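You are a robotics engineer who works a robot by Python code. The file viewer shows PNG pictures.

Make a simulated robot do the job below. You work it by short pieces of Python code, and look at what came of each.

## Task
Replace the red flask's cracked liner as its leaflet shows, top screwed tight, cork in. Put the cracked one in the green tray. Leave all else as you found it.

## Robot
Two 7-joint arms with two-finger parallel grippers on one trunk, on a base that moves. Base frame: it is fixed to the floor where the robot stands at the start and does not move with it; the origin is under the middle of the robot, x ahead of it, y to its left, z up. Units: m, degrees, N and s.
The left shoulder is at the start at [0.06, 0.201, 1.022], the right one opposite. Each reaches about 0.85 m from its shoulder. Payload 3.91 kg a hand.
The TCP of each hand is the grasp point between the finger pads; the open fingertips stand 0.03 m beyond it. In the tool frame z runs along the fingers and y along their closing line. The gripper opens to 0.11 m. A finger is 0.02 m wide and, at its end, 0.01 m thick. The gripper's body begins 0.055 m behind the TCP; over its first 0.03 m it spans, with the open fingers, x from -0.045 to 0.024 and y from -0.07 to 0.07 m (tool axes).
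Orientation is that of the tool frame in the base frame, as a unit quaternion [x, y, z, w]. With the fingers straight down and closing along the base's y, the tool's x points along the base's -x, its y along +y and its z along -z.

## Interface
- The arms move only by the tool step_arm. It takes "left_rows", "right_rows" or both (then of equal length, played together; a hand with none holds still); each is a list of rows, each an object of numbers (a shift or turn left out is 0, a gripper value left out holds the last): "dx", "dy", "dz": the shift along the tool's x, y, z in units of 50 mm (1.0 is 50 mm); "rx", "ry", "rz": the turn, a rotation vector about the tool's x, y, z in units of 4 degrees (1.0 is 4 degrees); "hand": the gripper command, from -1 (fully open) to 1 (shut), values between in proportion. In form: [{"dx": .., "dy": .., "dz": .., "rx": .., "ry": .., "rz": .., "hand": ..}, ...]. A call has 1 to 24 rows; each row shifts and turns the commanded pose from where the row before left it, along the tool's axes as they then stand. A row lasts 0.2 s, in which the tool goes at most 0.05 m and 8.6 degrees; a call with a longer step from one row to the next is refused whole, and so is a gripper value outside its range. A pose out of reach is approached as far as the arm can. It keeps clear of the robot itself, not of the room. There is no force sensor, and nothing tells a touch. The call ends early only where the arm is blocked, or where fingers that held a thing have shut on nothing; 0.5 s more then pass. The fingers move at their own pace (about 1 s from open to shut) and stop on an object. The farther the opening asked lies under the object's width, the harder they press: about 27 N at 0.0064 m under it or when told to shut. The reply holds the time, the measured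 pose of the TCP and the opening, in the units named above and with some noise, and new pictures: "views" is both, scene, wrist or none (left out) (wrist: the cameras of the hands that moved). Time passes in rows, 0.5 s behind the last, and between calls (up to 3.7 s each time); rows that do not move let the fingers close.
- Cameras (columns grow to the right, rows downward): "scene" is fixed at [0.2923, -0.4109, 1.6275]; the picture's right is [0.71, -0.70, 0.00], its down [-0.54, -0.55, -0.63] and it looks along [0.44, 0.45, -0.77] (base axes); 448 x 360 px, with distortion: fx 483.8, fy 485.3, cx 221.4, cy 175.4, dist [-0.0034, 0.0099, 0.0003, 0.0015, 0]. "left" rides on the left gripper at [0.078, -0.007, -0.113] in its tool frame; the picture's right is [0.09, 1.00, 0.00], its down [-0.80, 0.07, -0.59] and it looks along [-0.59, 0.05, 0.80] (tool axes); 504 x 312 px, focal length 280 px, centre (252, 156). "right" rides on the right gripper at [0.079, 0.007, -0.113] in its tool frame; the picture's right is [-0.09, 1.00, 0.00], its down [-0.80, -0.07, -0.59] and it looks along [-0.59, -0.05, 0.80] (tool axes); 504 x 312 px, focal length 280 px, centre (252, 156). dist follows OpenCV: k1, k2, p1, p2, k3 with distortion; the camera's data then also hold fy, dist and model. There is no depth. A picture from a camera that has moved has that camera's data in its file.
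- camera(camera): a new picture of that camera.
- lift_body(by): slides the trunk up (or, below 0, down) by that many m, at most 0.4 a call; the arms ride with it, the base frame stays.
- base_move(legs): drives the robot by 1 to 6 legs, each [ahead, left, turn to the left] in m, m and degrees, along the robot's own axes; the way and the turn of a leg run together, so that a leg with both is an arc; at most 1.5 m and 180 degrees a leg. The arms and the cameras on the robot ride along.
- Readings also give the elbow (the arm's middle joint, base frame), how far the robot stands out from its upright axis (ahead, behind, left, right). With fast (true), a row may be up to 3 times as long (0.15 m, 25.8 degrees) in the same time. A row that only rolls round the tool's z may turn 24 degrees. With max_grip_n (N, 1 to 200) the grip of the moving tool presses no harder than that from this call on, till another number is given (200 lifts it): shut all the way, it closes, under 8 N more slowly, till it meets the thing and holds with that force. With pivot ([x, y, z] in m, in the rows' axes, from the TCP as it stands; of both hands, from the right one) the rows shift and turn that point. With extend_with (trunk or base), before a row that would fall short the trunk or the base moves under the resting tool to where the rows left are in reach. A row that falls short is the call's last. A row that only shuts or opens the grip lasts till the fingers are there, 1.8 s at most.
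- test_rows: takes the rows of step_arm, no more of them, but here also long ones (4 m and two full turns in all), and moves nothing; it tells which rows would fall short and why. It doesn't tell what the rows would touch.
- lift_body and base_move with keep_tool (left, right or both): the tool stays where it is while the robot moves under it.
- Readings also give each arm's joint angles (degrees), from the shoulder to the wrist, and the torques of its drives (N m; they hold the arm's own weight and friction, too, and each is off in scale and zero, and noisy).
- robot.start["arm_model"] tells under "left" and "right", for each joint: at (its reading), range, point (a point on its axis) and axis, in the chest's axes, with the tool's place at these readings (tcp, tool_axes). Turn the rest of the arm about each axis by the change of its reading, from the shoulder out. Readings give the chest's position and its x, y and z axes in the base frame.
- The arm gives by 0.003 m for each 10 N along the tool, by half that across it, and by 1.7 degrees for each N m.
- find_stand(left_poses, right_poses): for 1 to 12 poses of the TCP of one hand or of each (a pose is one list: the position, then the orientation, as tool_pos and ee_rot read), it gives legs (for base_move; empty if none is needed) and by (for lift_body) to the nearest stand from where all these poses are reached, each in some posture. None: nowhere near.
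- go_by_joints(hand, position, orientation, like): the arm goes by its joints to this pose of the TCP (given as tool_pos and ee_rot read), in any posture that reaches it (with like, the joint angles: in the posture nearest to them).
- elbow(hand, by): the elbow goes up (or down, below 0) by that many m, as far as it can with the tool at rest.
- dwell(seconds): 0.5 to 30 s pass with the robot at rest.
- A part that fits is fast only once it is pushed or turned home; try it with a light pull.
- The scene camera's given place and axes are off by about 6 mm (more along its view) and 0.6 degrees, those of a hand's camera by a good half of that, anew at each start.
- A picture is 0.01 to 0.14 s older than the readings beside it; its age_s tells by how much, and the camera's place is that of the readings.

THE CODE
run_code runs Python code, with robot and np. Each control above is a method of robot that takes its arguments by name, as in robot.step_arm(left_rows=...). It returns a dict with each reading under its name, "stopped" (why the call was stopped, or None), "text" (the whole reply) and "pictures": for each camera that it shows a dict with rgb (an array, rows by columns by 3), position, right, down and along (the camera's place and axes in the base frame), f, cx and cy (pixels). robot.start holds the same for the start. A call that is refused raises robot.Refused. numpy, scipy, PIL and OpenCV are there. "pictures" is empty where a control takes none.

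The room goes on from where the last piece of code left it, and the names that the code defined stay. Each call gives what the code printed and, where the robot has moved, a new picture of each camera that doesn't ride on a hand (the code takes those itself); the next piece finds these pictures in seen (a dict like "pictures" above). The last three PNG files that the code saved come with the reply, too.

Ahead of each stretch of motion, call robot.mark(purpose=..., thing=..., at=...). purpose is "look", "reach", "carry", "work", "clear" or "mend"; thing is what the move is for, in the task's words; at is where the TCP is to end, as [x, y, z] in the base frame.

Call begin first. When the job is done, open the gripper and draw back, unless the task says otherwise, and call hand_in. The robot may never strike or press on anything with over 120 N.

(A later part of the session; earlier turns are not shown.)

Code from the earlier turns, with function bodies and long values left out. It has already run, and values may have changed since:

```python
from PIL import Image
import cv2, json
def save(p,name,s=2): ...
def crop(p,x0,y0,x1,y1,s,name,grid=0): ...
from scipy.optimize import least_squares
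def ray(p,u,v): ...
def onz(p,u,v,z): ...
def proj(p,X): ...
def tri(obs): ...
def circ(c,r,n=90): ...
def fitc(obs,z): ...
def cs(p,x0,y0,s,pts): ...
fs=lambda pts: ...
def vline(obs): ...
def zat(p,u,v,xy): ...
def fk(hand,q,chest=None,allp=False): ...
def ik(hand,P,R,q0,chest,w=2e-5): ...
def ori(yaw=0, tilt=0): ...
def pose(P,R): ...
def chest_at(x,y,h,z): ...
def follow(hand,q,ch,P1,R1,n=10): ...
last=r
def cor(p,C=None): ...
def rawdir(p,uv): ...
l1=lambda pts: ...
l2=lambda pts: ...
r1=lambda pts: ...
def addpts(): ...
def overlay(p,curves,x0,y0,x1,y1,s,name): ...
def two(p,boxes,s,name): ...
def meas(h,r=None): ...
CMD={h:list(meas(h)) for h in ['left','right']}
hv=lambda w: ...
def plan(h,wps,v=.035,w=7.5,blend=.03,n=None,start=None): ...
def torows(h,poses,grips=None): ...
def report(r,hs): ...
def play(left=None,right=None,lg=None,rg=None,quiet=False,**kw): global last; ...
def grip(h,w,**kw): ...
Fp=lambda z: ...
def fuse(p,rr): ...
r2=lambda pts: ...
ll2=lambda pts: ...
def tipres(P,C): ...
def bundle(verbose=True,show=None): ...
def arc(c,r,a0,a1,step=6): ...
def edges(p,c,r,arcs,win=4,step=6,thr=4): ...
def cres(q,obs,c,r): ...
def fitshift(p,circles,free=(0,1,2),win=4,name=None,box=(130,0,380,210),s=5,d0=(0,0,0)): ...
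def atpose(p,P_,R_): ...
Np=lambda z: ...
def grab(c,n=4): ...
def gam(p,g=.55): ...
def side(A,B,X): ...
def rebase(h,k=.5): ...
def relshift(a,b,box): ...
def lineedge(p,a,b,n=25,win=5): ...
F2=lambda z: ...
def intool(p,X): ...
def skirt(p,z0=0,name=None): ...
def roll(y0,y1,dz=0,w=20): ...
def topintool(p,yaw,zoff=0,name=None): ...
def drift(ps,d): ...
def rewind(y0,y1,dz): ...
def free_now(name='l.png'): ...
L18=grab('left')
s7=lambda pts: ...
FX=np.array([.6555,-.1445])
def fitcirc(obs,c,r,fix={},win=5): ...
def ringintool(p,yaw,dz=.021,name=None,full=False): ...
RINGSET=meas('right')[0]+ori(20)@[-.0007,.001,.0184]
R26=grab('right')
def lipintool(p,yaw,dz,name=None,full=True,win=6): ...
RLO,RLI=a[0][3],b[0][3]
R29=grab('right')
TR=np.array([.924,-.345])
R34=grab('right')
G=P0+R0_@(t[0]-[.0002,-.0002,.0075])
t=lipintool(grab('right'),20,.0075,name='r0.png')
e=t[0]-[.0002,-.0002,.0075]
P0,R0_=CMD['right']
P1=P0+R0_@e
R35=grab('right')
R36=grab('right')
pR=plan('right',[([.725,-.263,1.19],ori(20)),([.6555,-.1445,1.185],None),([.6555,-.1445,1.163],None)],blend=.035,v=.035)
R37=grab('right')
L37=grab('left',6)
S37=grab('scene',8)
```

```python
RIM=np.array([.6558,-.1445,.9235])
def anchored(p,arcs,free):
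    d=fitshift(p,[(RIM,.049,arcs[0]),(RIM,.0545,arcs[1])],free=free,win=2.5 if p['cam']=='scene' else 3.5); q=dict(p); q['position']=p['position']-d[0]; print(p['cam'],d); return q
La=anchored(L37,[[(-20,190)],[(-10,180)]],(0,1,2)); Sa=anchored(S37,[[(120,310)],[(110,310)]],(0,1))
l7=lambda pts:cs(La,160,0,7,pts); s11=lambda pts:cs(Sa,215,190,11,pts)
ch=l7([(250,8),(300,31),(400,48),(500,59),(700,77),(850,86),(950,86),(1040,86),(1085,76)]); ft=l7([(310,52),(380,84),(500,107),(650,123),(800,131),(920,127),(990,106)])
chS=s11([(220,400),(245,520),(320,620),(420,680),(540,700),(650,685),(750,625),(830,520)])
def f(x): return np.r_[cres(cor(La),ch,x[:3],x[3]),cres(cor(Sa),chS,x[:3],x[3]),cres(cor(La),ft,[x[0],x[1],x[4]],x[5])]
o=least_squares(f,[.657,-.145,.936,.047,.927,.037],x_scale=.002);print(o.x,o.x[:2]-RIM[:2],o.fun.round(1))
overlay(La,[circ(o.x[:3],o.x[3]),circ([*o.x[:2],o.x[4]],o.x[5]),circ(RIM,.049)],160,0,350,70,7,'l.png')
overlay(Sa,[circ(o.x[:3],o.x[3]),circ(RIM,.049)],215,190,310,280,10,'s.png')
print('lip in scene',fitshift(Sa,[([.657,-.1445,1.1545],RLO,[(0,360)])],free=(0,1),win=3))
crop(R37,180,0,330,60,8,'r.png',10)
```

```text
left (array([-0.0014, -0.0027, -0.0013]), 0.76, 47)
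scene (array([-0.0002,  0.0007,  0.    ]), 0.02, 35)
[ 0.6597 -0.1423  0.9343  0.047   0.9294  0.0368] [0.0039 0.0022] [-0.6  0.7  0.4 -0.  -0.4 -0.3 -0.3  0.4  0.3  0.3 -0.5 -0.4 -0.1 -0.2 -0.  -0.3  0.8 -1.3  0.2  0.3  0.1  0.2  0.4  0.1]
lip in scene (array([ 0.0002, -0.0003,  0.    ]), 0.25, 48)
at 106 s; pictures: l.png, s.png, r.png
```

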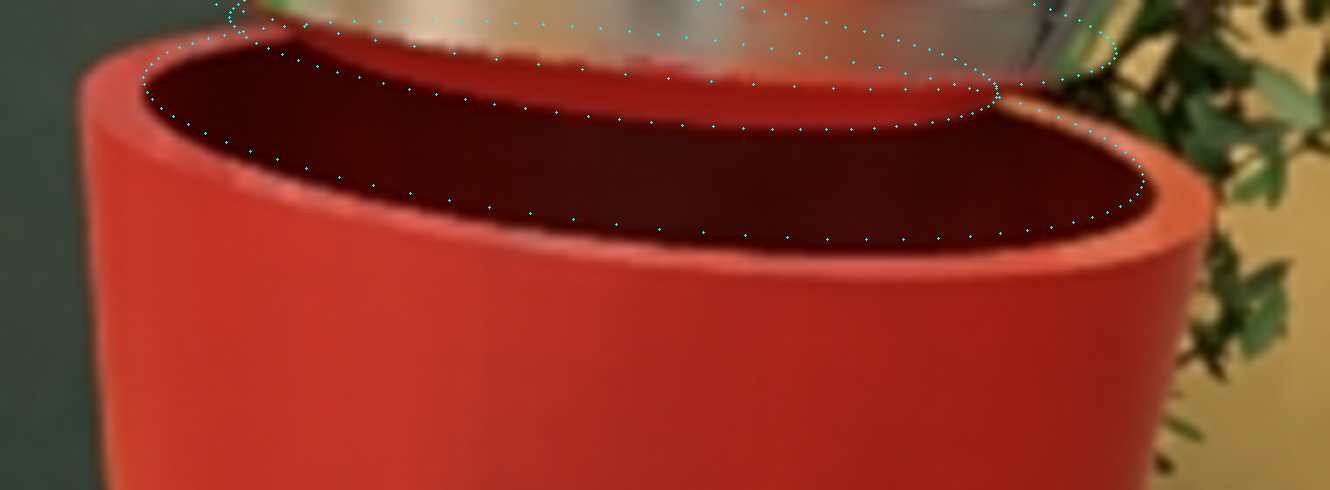

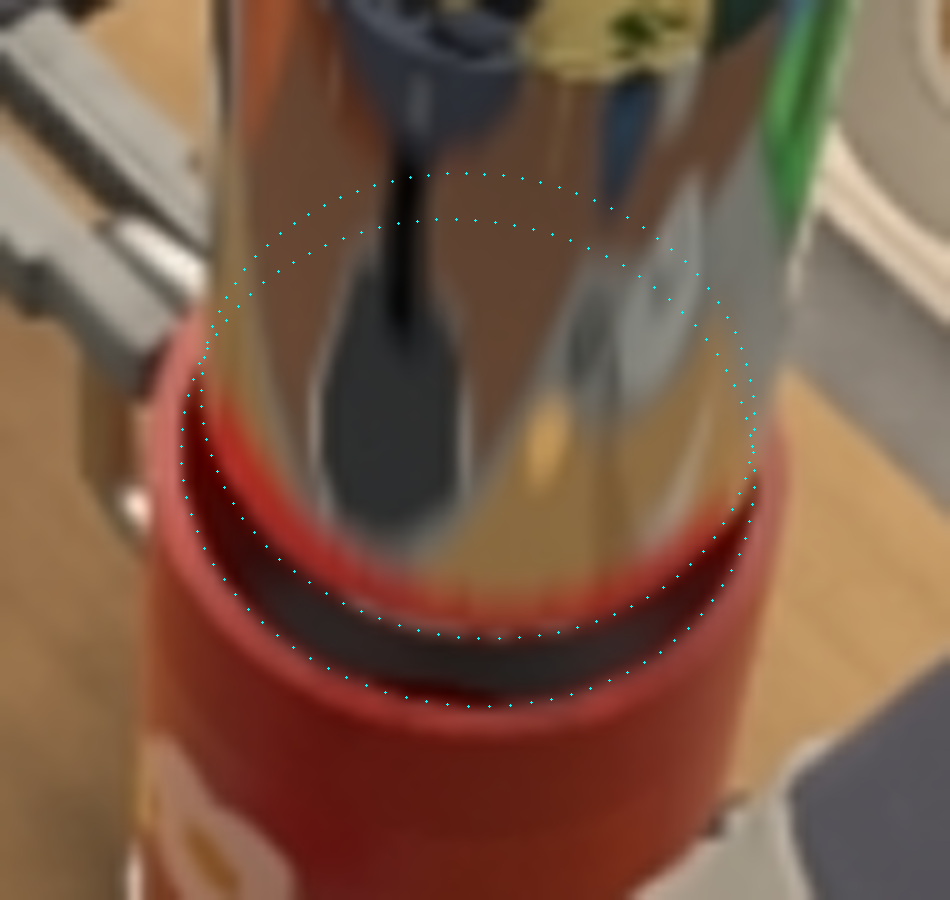

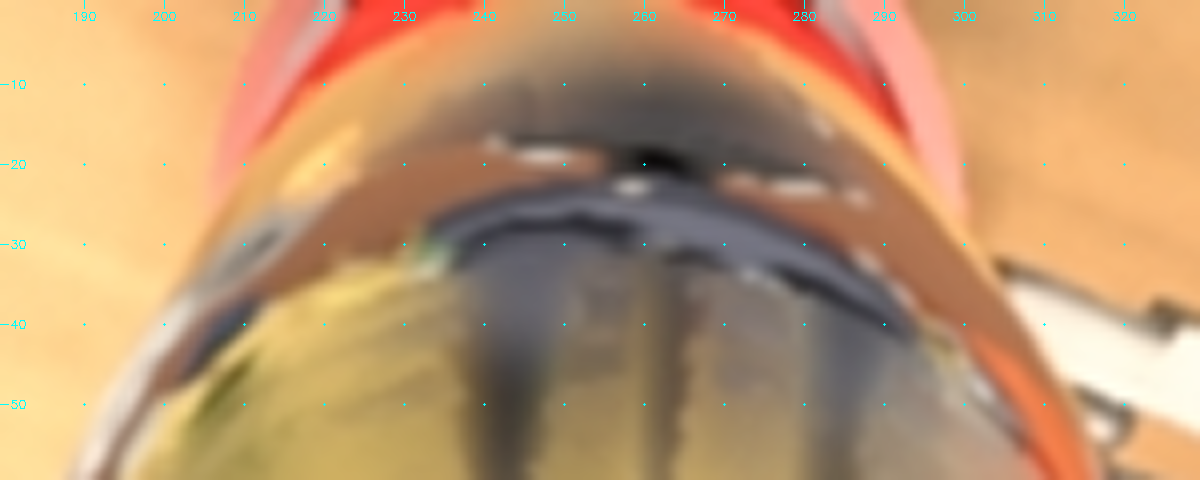

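```python
ri=cs(L37,160,0,7,[(142,92),(200,145),(400,208),(600,236),(850,255),(1050,245),(1158,195),(1100,140),(1010,107),(450,36),(700,52),(200,58)]);ro=cs(L37,160,0,7,[(79,95),(130,150),(400,228),(850,279),(1100,263),(1216,205)])
o=least_squares(lambda d:np.r_[cres(cor(L37),ri,RIM+d,.049),cres(cor(L37),ro,RIM+d,.0545)],[0,0,0],x_scale=.002);print(o.x,o.fun.round(1))
DL=o.x.copy(); La=dict(L37);La['position']=L37['position']-DL
for rr in [.046,.047,None]:
    def f(x):
        r_=rr or x[3]; return np.r_[cres(cor(La),ch,x[:3],r_),cres(cor(Sa),chS,x[:3],r_),cres(cor(La),ft,[x[0],x[1],x[4]],x[5]),x[3]-.047]
    o=least_squares(f,[.657,-.145,.936,.047,.927,.037],x_scale=.002);print(o.x,o.x[:2]-RIM[:2],o.cost)
overlay(La,[circ(o.x[:3],o.x[3]),circ([*o.x[:2],o.x[4]],o.x[5]),circ(RIM,.049)],160,0,350,70,7,'l.png')
# right camera: rim and liner silhouette across the view
c=cor(R37)
for n,u,v,z in [('rimL',206,22,.9235),('rimR',300.5,25,.9235)]: print(n,intool(R37,onz(c,u,v,z)))
for n,u,v in [('L',222,2),('L',211.5,16),('R',283,0),('R',293.5,16.5)]: print(n,intool(R37,onz(c,u,v,.935)))
```

```text
[-0.0016  0.0014 -0.0018] [ 0.  -0.2 -0.  -0.6 -0.4 -0.3  0.1  0.2  0.2 -0.6 -0.4 -0.6  0.2  0.6  0.   0.3 -0.1  0. ]
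[ 0.6589 -0.1433  0.9351  0.047   0.9299  0.0347] [0.0031 0.0012] 2.334902628258299
[ 0.6596 -0.1428  0.9354  0.047   0.9302  0.0353] [0.0038 0.0017] 1.7189575458286561
[ 0.6598 -0.1426  0.9355  0.0472  0.9302  0.0355] [0.004  0.0019] 1.7048356390923989
rimL [ 0.017  -0.0517  0.2395]
rimR [0.0041 0.0558 0.2395]
L [ 0.0368 -0.0293  0.228 ]
L [ 0.0244 -0.0428  0.228 ]
R [0.0328 0.0353 0.228 ]
R [0.0159 0.0463 0.228 ]
at 106 s; pictures: l.png
```

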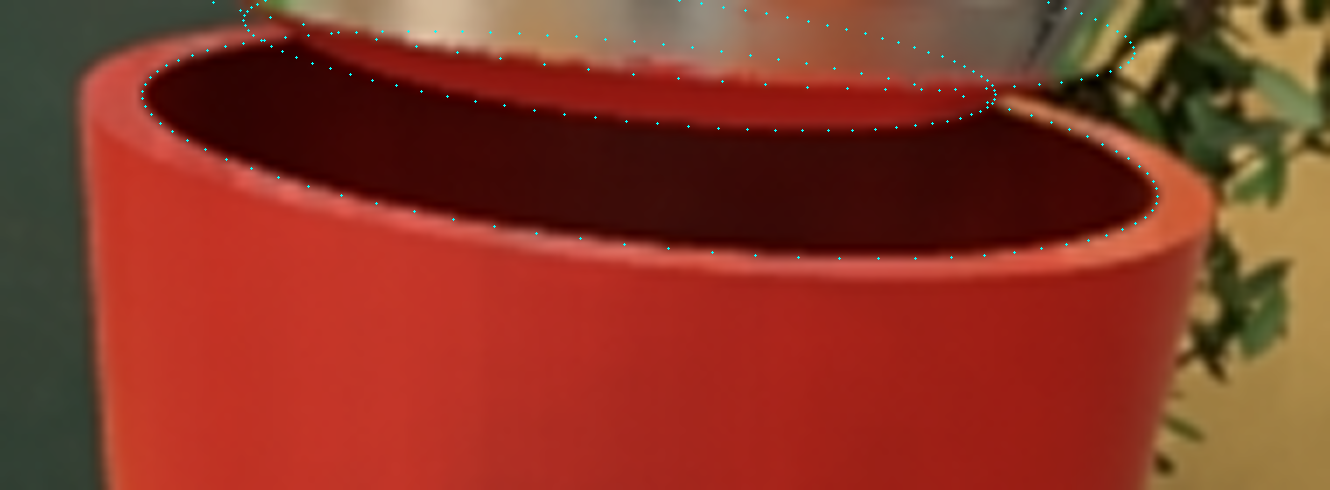

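```python
P0,R0_=CMD['right']; d=np.array([-.0034,-.0013,0])
play(right=[(P0+d*.7-[0,0,.001],R0_),(P0+d-[0,0,.004],R0_),(P0+d-[0,0,.009],R0_),(P0+d-[0,0,.014],R0_),(P0+d-[0,0,.018],R0_)])
L38=grab('left');S38=grab('scene');R38=grab('right');print(lipintool(R38,20,.008,full=False),last['left_joint torques']);crop(gam(L38,.8),160,0,350,70,7,'l.png',10);crop(gam(S38,.8),215,190,310,280,9,'s.png',10)
```

```text
right t 107.6 pos [ 0.6537 -0.1455  1.1446] err mm [ 1.6  0.3 -0.4] rot [-0.15  0.21 -0.08] open 0.0416 
    q [-2.9, 22.8, 28.3, 94.3, -28.5, 77.9, 34.5] tq [-4.77, -11.73, 3.55, -5.58, -0.01, -0.08, 0.13]
(array([-0.0006, -0.0001,  0.0078]), (0.46, 70)) [-5.21, -15.74, 3.64, -1.93, 0.3, 0.69, -0.01]
at 108 s; pictures: scene, l.png, s.png
```

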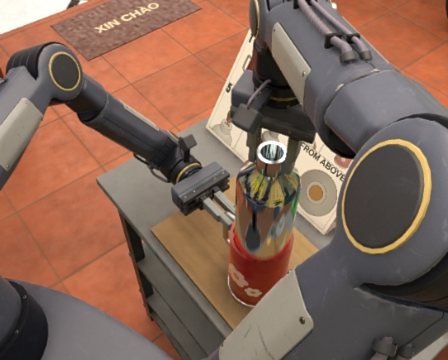

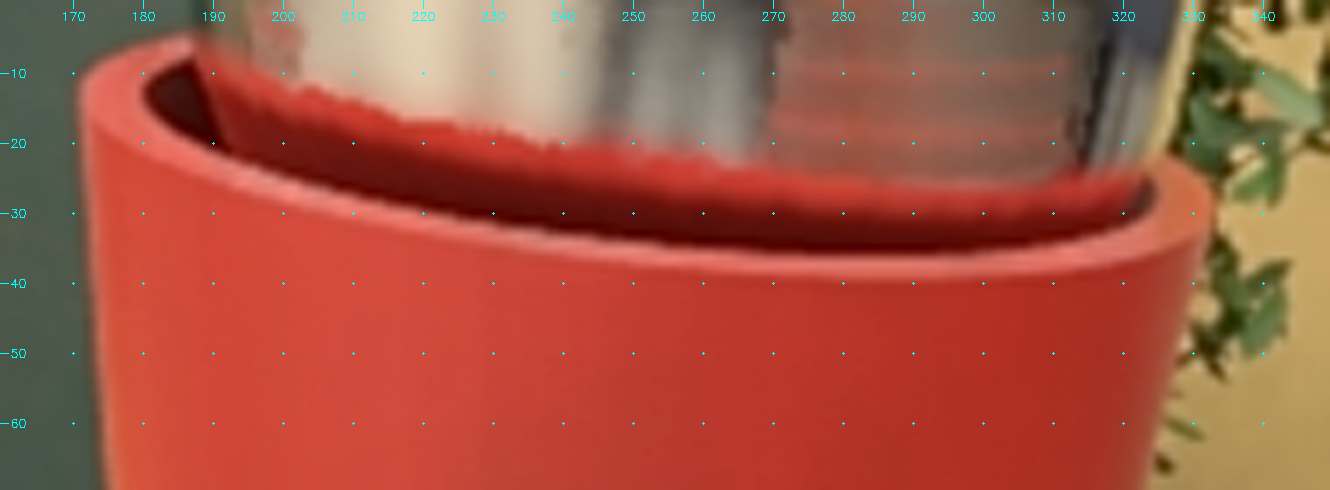

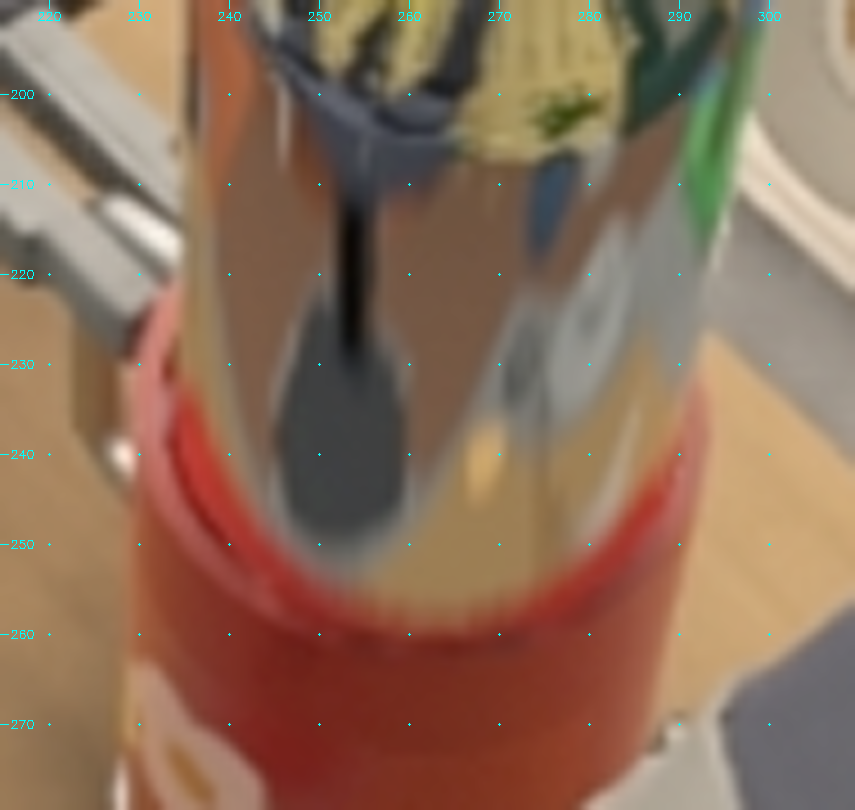

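```python
P0,R0_=CMD['right']
pR=plan('right',[(P0+[.0018,.0005,-.03],None),([P0[0]+.003,P0[1]+.001,1.003],None)],v=.025)
pR+= [(np.array([*pR[-1][0][:2],z]),R0_) for z in (.998,.995)]
play(right=pR)
L39=grab('left');R39=grab('right');print(lipintool(R39,20,.008,full=False),last['left_joint torques'])
def rimintool(p,yaw,name=None,win=5):
    a=yaw+180
    d=fitshift(p,[(RIM,.0545,[(a-105,a+105)])],name=name,win=win); return intool(p,RIM+d[0]),d[1:]
print('rim',rimintool(R39,20,'r.png'),'old liner seated:',rimintool(R29,20),lipintool(R29,20,.008,full=False))
crop(gam(L39,.8),160,0,350,70,7,'l.png',10)
```

```text
right t 109.9 pos [ 0.6575 -0.1446  0.9949] err mm [ 2.4  0.2 -0.1] rot [ 0.05  0.36 -0.08] open 0.0416 
    q [-0.3, 35.4, 21.9, 106.3, -39.3, 54.8, 41.6] tq [-4.84, -13.99, 3.83, -4.19, -0.11, 0.23, 0.15]
(array([-0.0007, -0.0001,  0.0074]), (0.44, 87)) [-5.44, -16.34, 3.52, -1.23, 0.35, 0.57, -0.05]
rim (array([0.0008, 0.0018, 0.0701]), (0.12, 32)) old liner seated: (array([ 0.002 , -0.0008,  0.0683]), (0.14, 30)) (array([ 0.0002, -0.0001,  0.0081]), (0.05, 99))
at 110 s; pictures: scene, r.png, l.png
```

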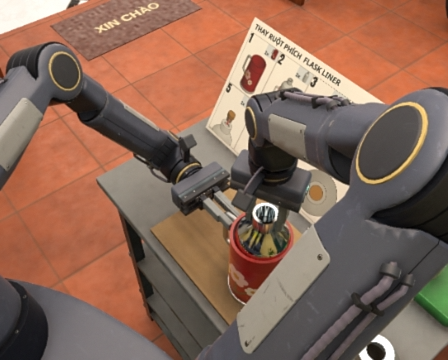

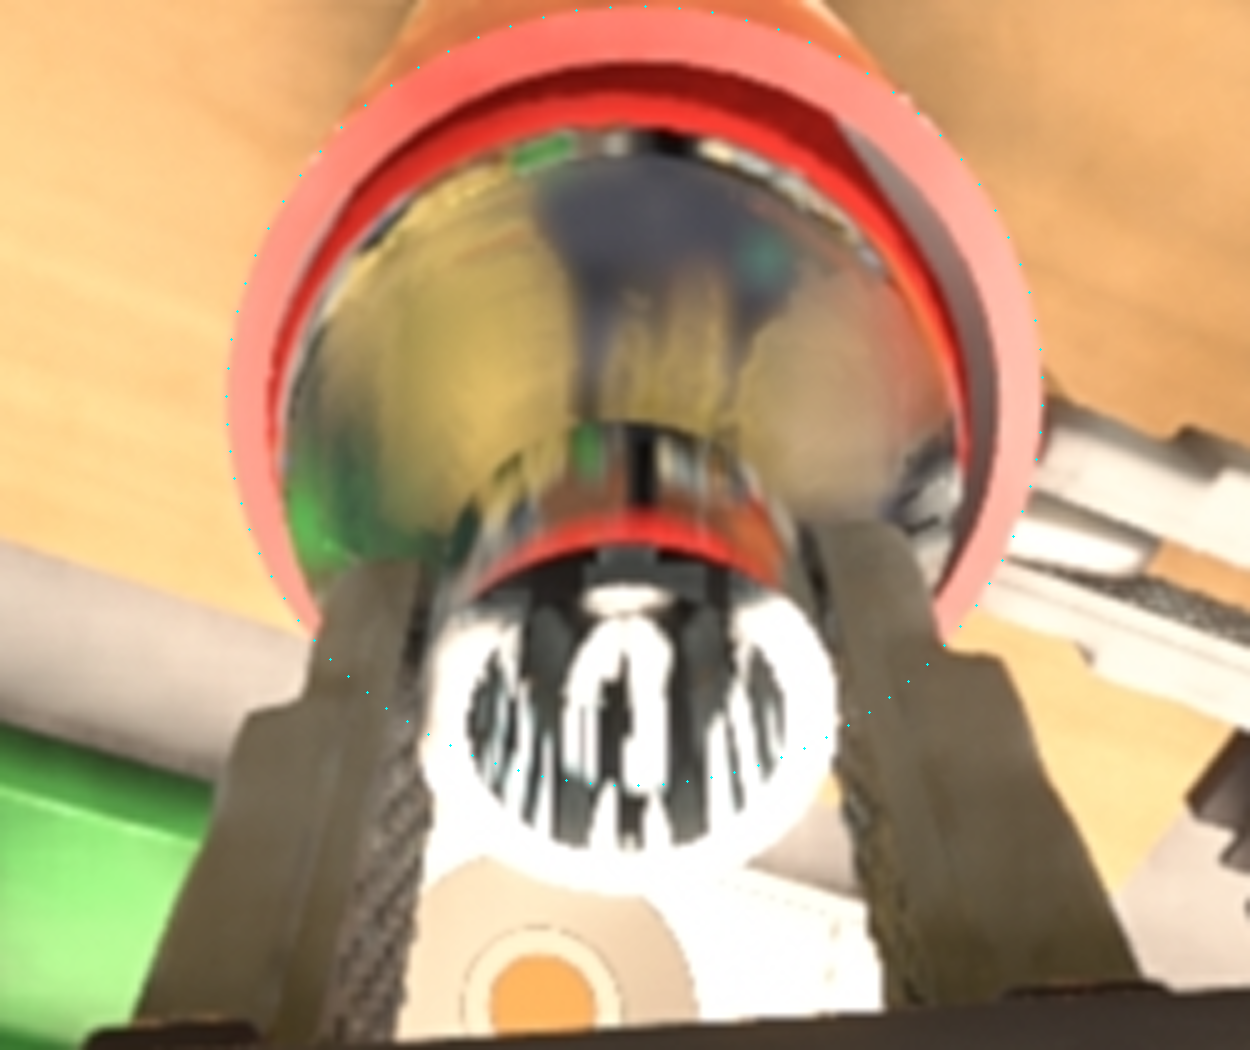

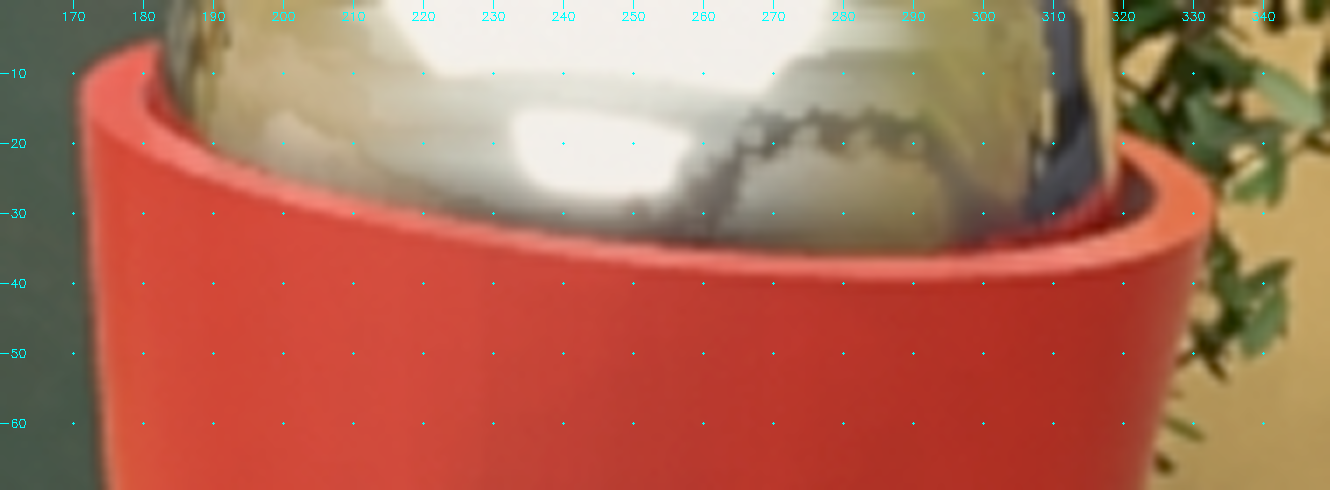

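```python
robot.mark(purpose='work',thing="new liner",at=[.656,-.1435,.992])
P0,R0_=CMD['right']; P1=P0+R0_@[.0012,.0019,0]
play(right=[(P1-[0,0,z],R0_) for z in (.0005,.0025,.005,.0075)])
R40=grab('right');print(lipintool(R40,20,.008,full=False),rimintool(R40,20),last['left_joint torques'])
```

```text
right t 111.0 pos [ 0.655  -0.1437  0.9934] err mm [ 1.7 -0.3  5.9] rot [-0.02  0.11 -0.08] open 0.0416 
    q [-0.9, 35.8, 21.6, 106.6, -39.7, 54.5, 42.3] tq [-4.01, -9.15, 2.79, -2.55, 0.25, -0.18, 0.08]
(array([-0.0008, -0.0001,  0.0075]), (0.42, 84)) (array([-0.0009,  0.    ,  0.0681]), (0.13, 36)) [-5.41, -15.52, 3.48, -1.6, 0.3, 0.78, 0.0]
at 111 s; pictures: scene
```

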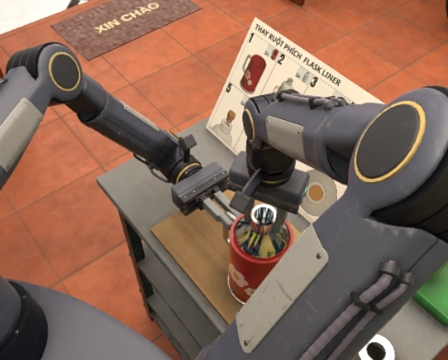

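```python
P0,R0_=CMD['right']
play(right=[(P0+[0,0,z],R0_) for z in (.004,.007,.0087)])
R41=grab('right');print(lipintool(R41,20,.008,full=False),rimintool(R41,20),last['left_joint torques'])
```

```text
right t 111.9 pos [ 0.6536 -0.1437  0.9957] err mm [ 0.3 -0.3 -0.5] rot [-0.02  0.11  0.04] open 0.0416 
    q [-0.9, 34.9, 21.9, 106.9, -39.2, 54.8, 42.2] tq [-5.26, -13.48, 3.86, -3.98, 0.14, 0.12, 0.13]
(array([-0.0006, -0.0001,  0.0074]), (0.43, 86)) (array([-0.002 ,  0.0001,  0.0725]), (0.06, 36)) [-5.12, -15.36, 3.77, -1.97, 0.4, 0.86, -0.01]
at 112 s; pictures: scene
```

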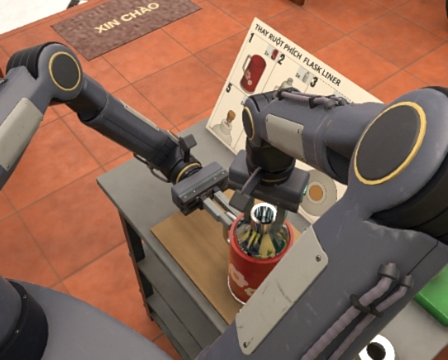

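```python
P0,R0_=CMD['right']; XY=P0[:2]+(R0_@[-.0004,0,0])[:2]
at=lambda z:(np.array([*XY,z]),R0_)
play(right=[at(z) for z in (1.002,1.008,1.008,1.002,.996,.992,.989,.986,.984)])
R42=grab('right');L42=grab('left');print(lipintool(R42,20,.007,full=False),rimintool(R42,20,'r.png'),last['left_joint torques'])
```

```text
right t 113.9 pos [ 0.6554 -0.1411  0.9927] err mm [1.7 2.2 8.7] rot [-0.02  0.11  0.04] open 0.0416 
    q [-1.3, 36.0, 21.3, 106.3, -39.5, 54.3, 42.3] tq [-3.79, -5.99, 1.22, -0.86, 0.11, -0.26, 0.18]
(array([-0.0007, -0.0001,  0.0073]), (0.43, 82)) (array([ 0.0004, -0.0015,  0.0679]), (0.07, 33)) [-5.42, -15.05, 3.81, -1.83, 0.28, 1.02, -0.01]
at 114 s; pictures: scene, r.png
```

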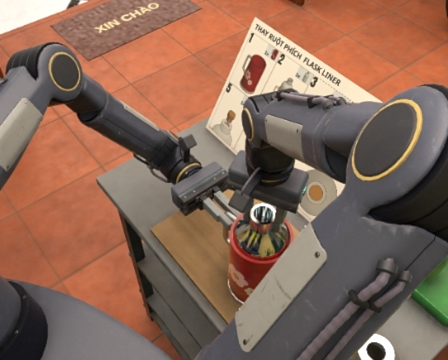

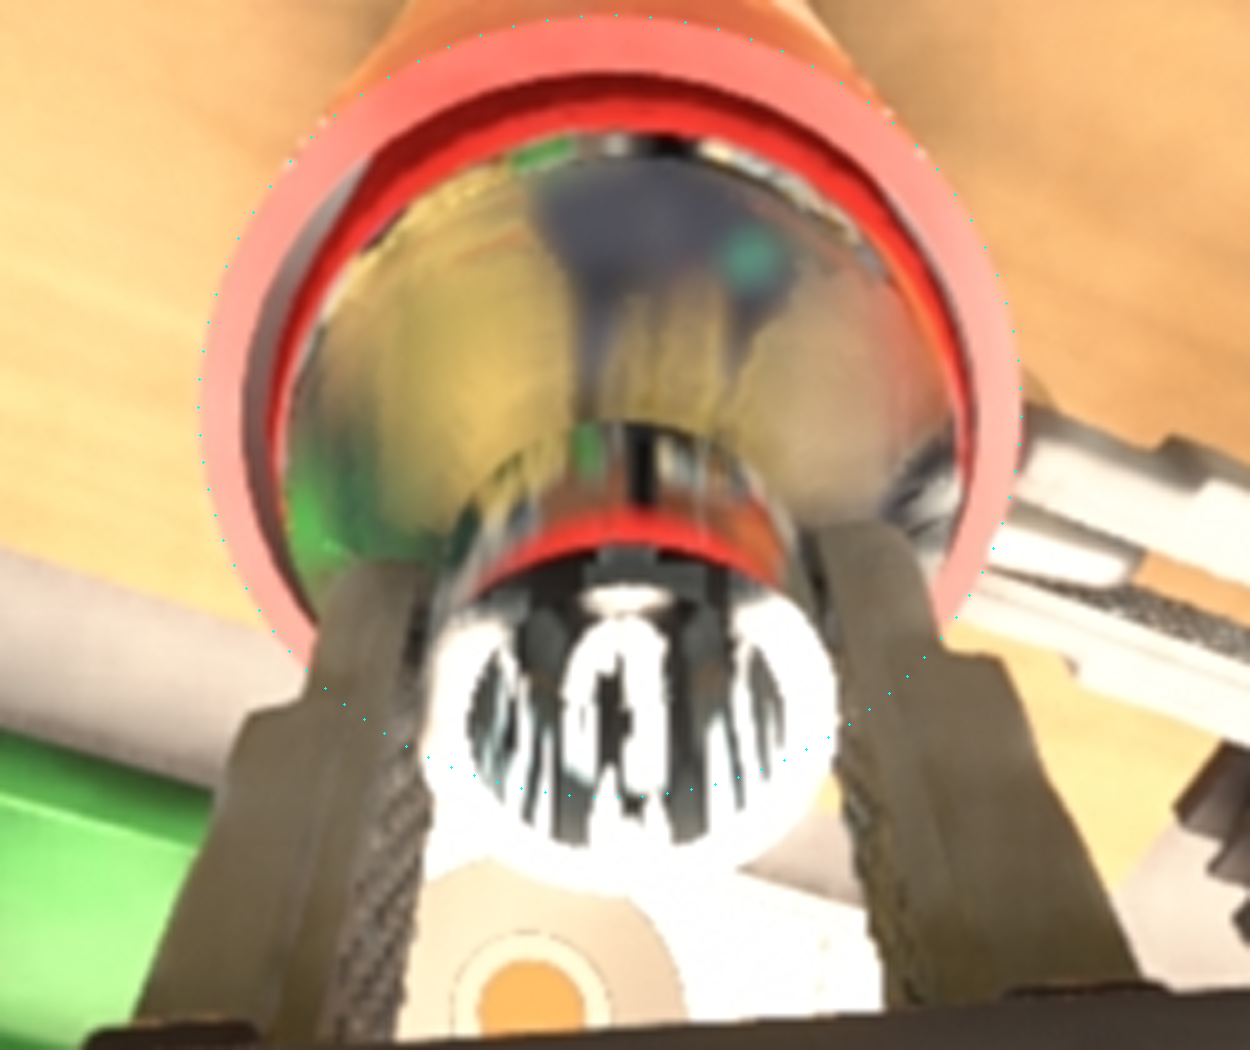

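```python
play(right=[at(z) for z in (.989,.9925,.9945)])
R43=grab('right');L43=grab('left');print(lipintool(R43,20,.007,full=False),rimintool(R43,20,'r.png'),last['left_joint torques'])
a=np.vstack([x['rgb'][0:45,160:350] for x in (L18,L39,L42,L43)]);Image.fromarray(cv2.resize(a,None,fx=6,fy=6,interpolation=cv2.INTER_CUBIC)).save('l.png')
```

```text
right t 114.8 pos [ 0.6543 -0.143   0.9933] err mm [ 0.6  0.3 -1.2] rot [-0.15  0.21 -0.08] open 0.0416 
    q [-1.4, 35.4, 21.3, 106.6, -39.2, 54.5, 42.2] tq [-5.74, -13.99, 3.86, -4.42, 0.0, 0.04, 0.15]
(array([-0.0006, -0.0001,  0.0074]), (0.48, 85)) (array([-0.0015, -0.0012,  0.0695]), (0.05, 35)) [-5.49, -15.75, 3.65, -2.01, 0.45, 0.77, -0.01]
at 115 s; pictures: scene, r.png, l.png
```

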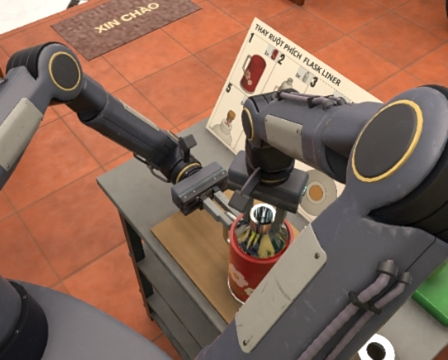

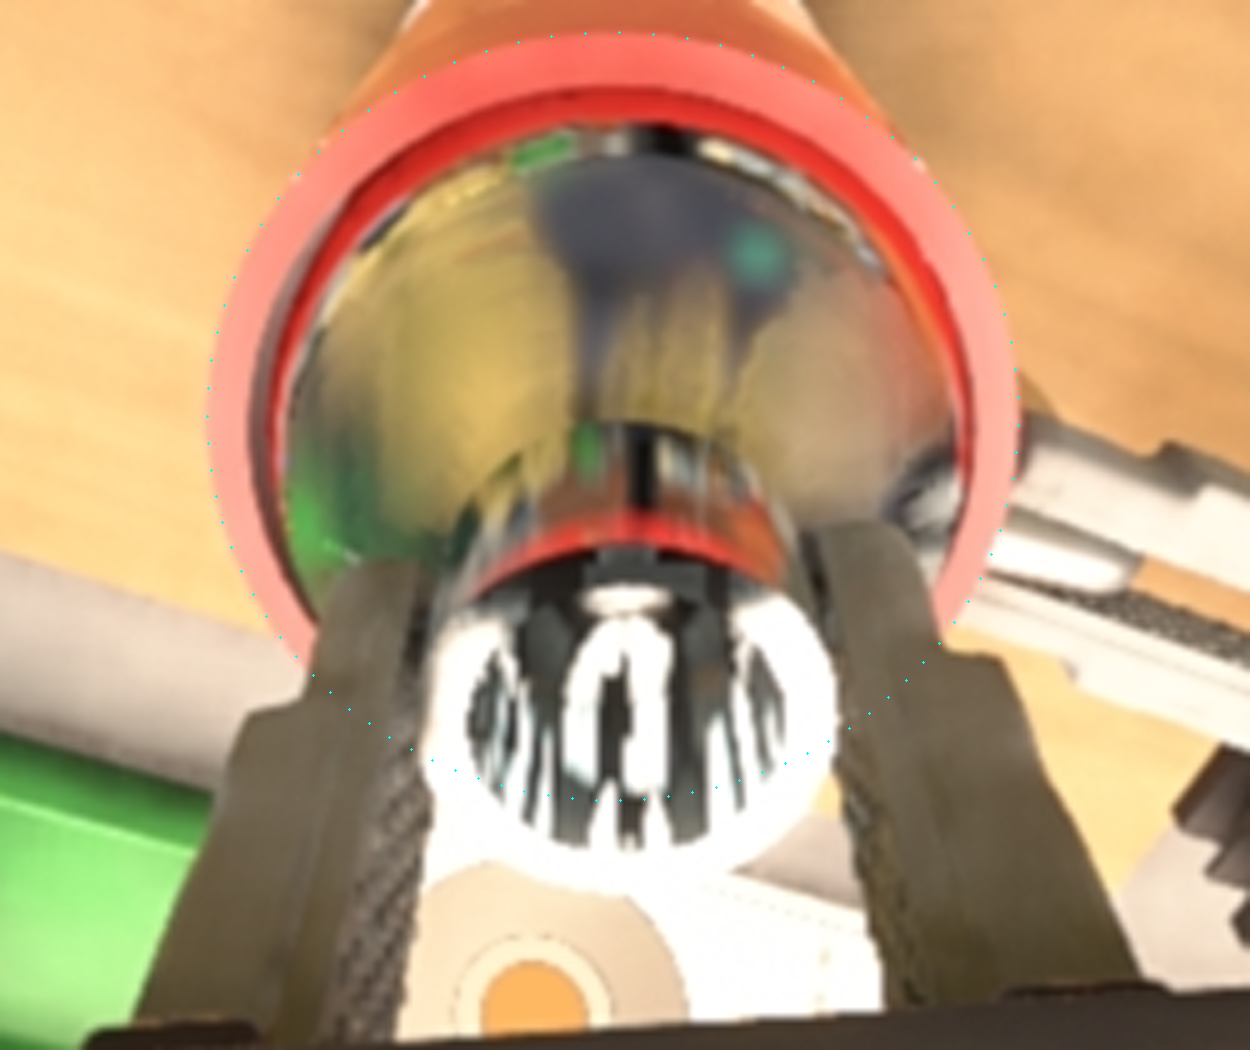

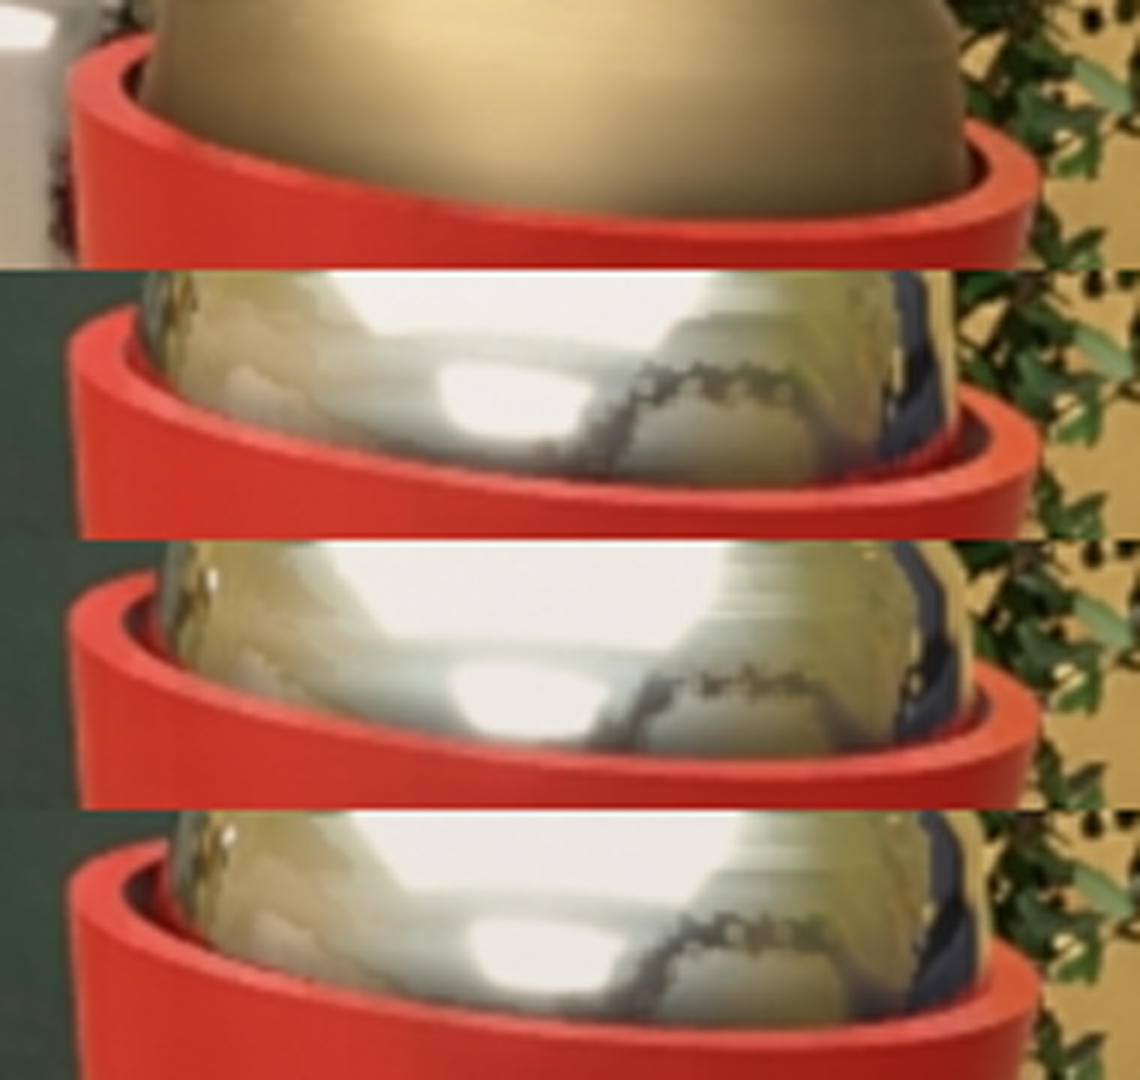

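```python
print('old liner at first',lipintool(R26,20,.05),rimintool(R26,20))
P0,R0_=CMD['right']; P1=P0+R0_@[-.0002,-.0014,0]; P1[2]=.9935
play(right=[(P1,R0_),(P1-[0,0,.003],R0_),(P1-[0,0,.003],R0_)],rg={2:.066})
R44=grab('right');L44=grab('left');print(lipintool(R44,20,.006),rimintool(R44,20,'r.png'))
a=np.vstack([x['rgb'][0:45,160:350] for x in (L18,L44)]);Image.fromarray(cv2.resize(a,None,fx=6,fy=6,interpolation=cv2.INTER_CUBIC)).save('l.png')
```

```text
old liner at first (array([-0.0004, -0.0019,  0.0499]), (0.07, 122)) (array([-0.    , -0.0012,  0.1095]), (0.14, 27))
right t 115.9 pos [ 0.6549 -0.1435  0.9895] err mm [ 0.5  1.  -1. ] rot [-0.04  0.23 -0.08] open 0.0657 
    q [-1.2, 35.9, 21.0, 106.7, -39.5, 53.9, 42.2] tq [-4.86, -13.15, 3.57, -3.67, -0.04, -0.06, 0.15]
(array([-0.0005, -0.0007,  0.0043]), (0.35, 104)) (array([-0.0007, -0.0001,  0.0652]), (0.11, 34))
at 116 s; pictures: scene, r.png, l.png
```

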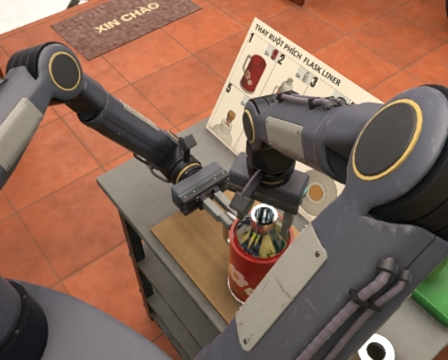

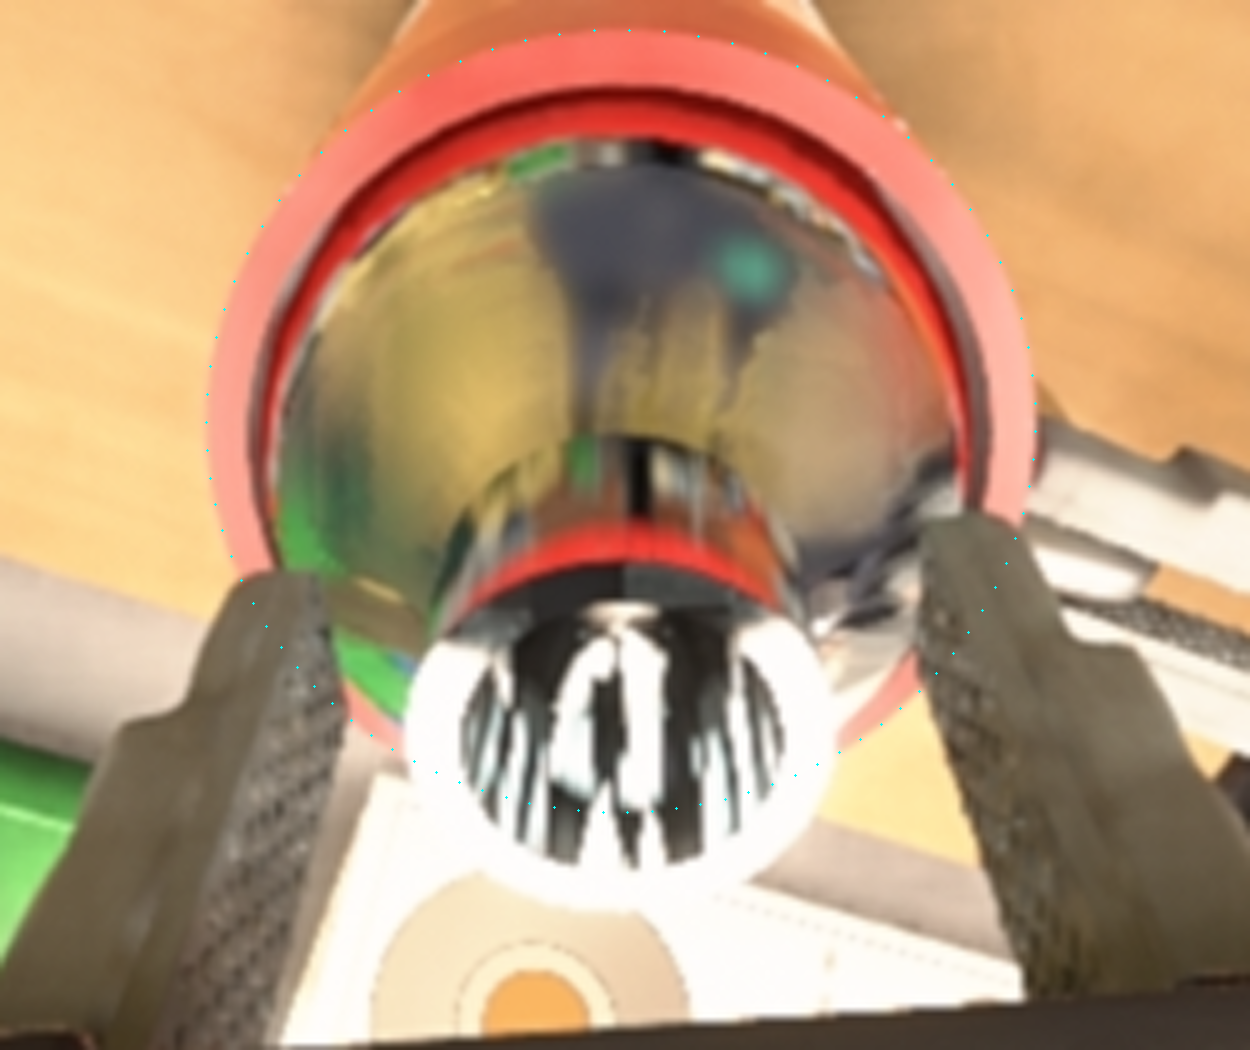

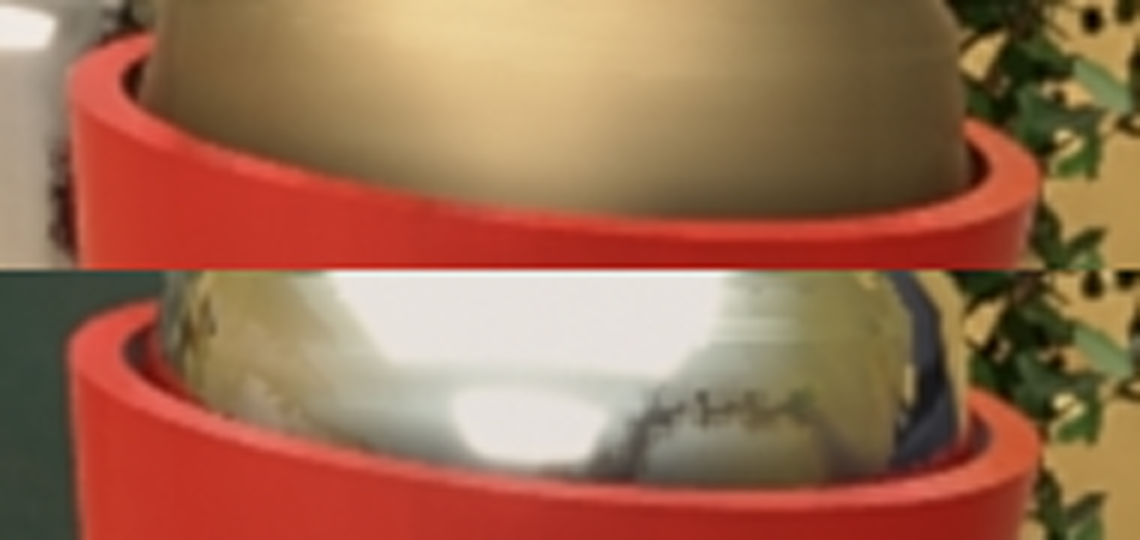

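```python
rebase('right')
robot.mark(purpose='reach',thing="black ring",at=[.5685,-.3767,.7735])
P0=CMD['right'][0]
pR=plan('right',[([*P0[:2],1.06],None),([.60,-.29,1.04],ori(20)),([*RINGSET[:2],.93],None),([*RINGSET[:2],.795],None)],blend=.04,v=.045)
play(right=pR,rg={8:.07})
R45=grab('right');t=ringintool(R45,20,dz=.043,full=True,name='r.png');print(t)
```

```text
right t 119.1 pos [ 0.5708 -0.3778  0.7963] err mm [ 2.3 -1.1  1.3] rot [ 0.04 -0.23  0.15] open 0.0695 
    q [28.0, 45.5, -4.8, 129.8, -113.8, 14.7, 77.0] tq [-3.63, -13.17, 1.58, 0.84, -0.09, 0.08, 0.12]
(array([0.0017, 0.0007, 0.0448]), (0.03, 120))
at 119 s; pictures: scene, r.png
```

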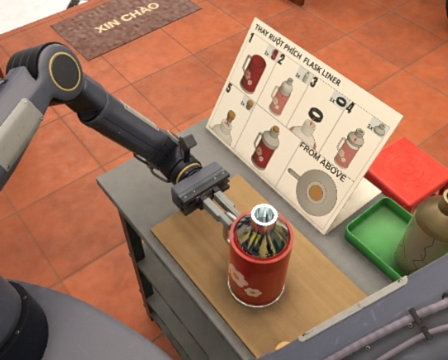

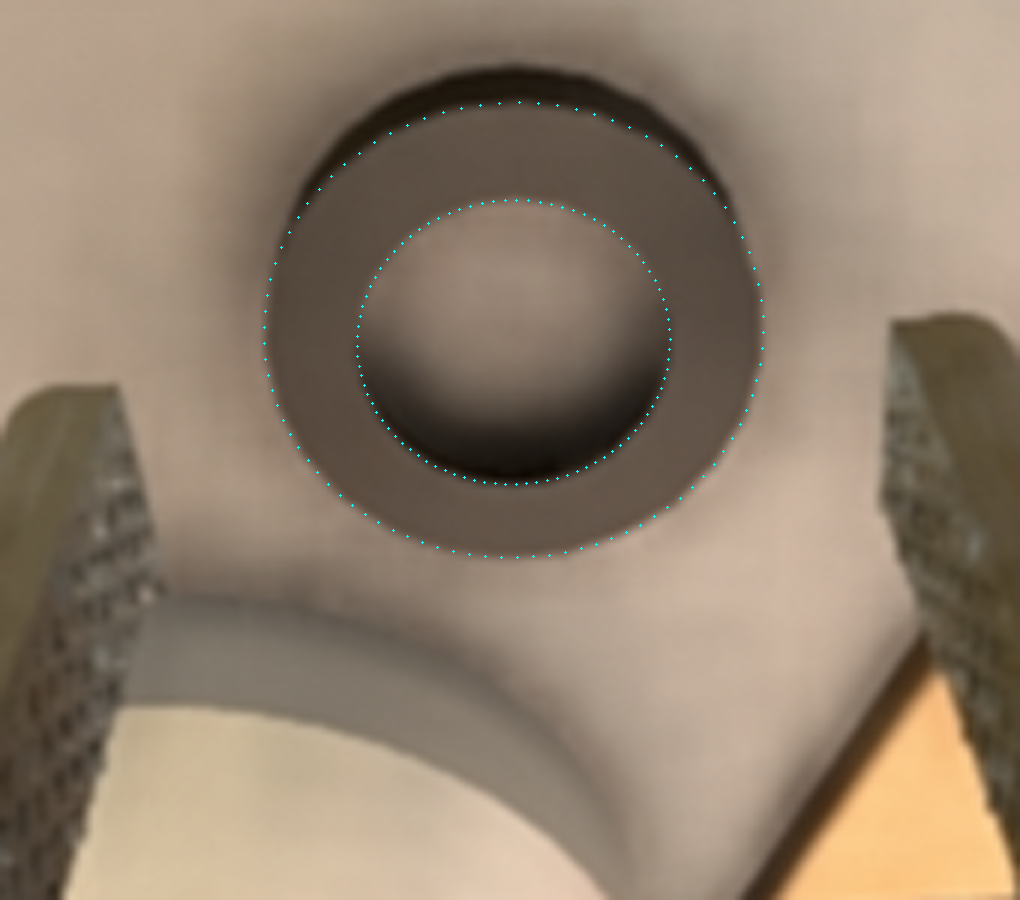

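```python
P0,R0_=CMD['right']; G=P0+R0_@(t[0]-[-.0004,-.0002,.0228])
play(right=plan('right',[(G,None)],v=.014))
t=ringintool(grab('right'),20,dz=.022,full=True);print(t)
e=t[0]-[-.0004,-.0002,.0218]; assert np.linalg.norm(e)<.005
P0,R0_=CMD['right'];P1=P0+R0_@e
play(right=[(P1,R0_),(P1,R0_)],rg={1:0})
print(ringintool(grab('right'),20,dz=.022))
assert .044<last['right_opening']<.051
rebase('right')
robot.mark(purpose='carry',thing="black ring",at=[.6555,-.1445,1.01])
pR=plan('right',[([*P1[:2],.92],ori(25)),([.60,-.28,1.055],ori(45)),([*FX,1.045],ori(60)),([*FX,1.034],ori(60))],blend=.05,v=.045)
play(right=pR)
R46=grab('right');S46=grab('scene');print(ringintool(R46,60,dz=.022));crop(R46,170,40,340,200,6,'r.png',10)
```

```text
right t 120.4 pos [ 0.5681 -0.3779  0.7739] err mm [ 1.9 -1.3  0.9] rot [ 0.06 -0.34  0.15] open 0.0695 
    q [33.8, 50.1, -0.1, 128.1, -121.0, 19.1, 81.7] tq [-3.52, -12.3, 1.66, 1.29, -0.06, 0.06, 0.13]
(array([-0.0001, -0.0001,  0.0224]), (0.04, 119))
right t 121.8 pos [ 0.5658 -0.377   0.773 ] err mm [-0.1 -0.5  0.6] rot [ 0.13 -0.09  0.04] open 0.0468 
    q [34.0, 50.4, -0.1, 128.1, -121.1, 19.1, 81.7] tq [-4.03, -12.82, 1.53, 1.13, 0.04, -0.02, 0.08]
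(array([-0.0016, -0.0001,  0.0211]), (0.08, 100))
right t 125.3 pos [ 0.6552 -0.1471  1.0324] err mm [-0.3 -2.6 -1.6] rot [-0.04 -0.16 -0.16] open 0.0468 
    q [0.8, 31.6, 26.2, 104.8, -37.4, 60.8, 0.8] tq [-4.35, -12.61, 3.53, -4.27, 0.05, 0.05, 0.08]
(array([0.0045, 0.0003, 0.0157]), (0.71, 77))
at 125 s; pictures: scene, r.png
```

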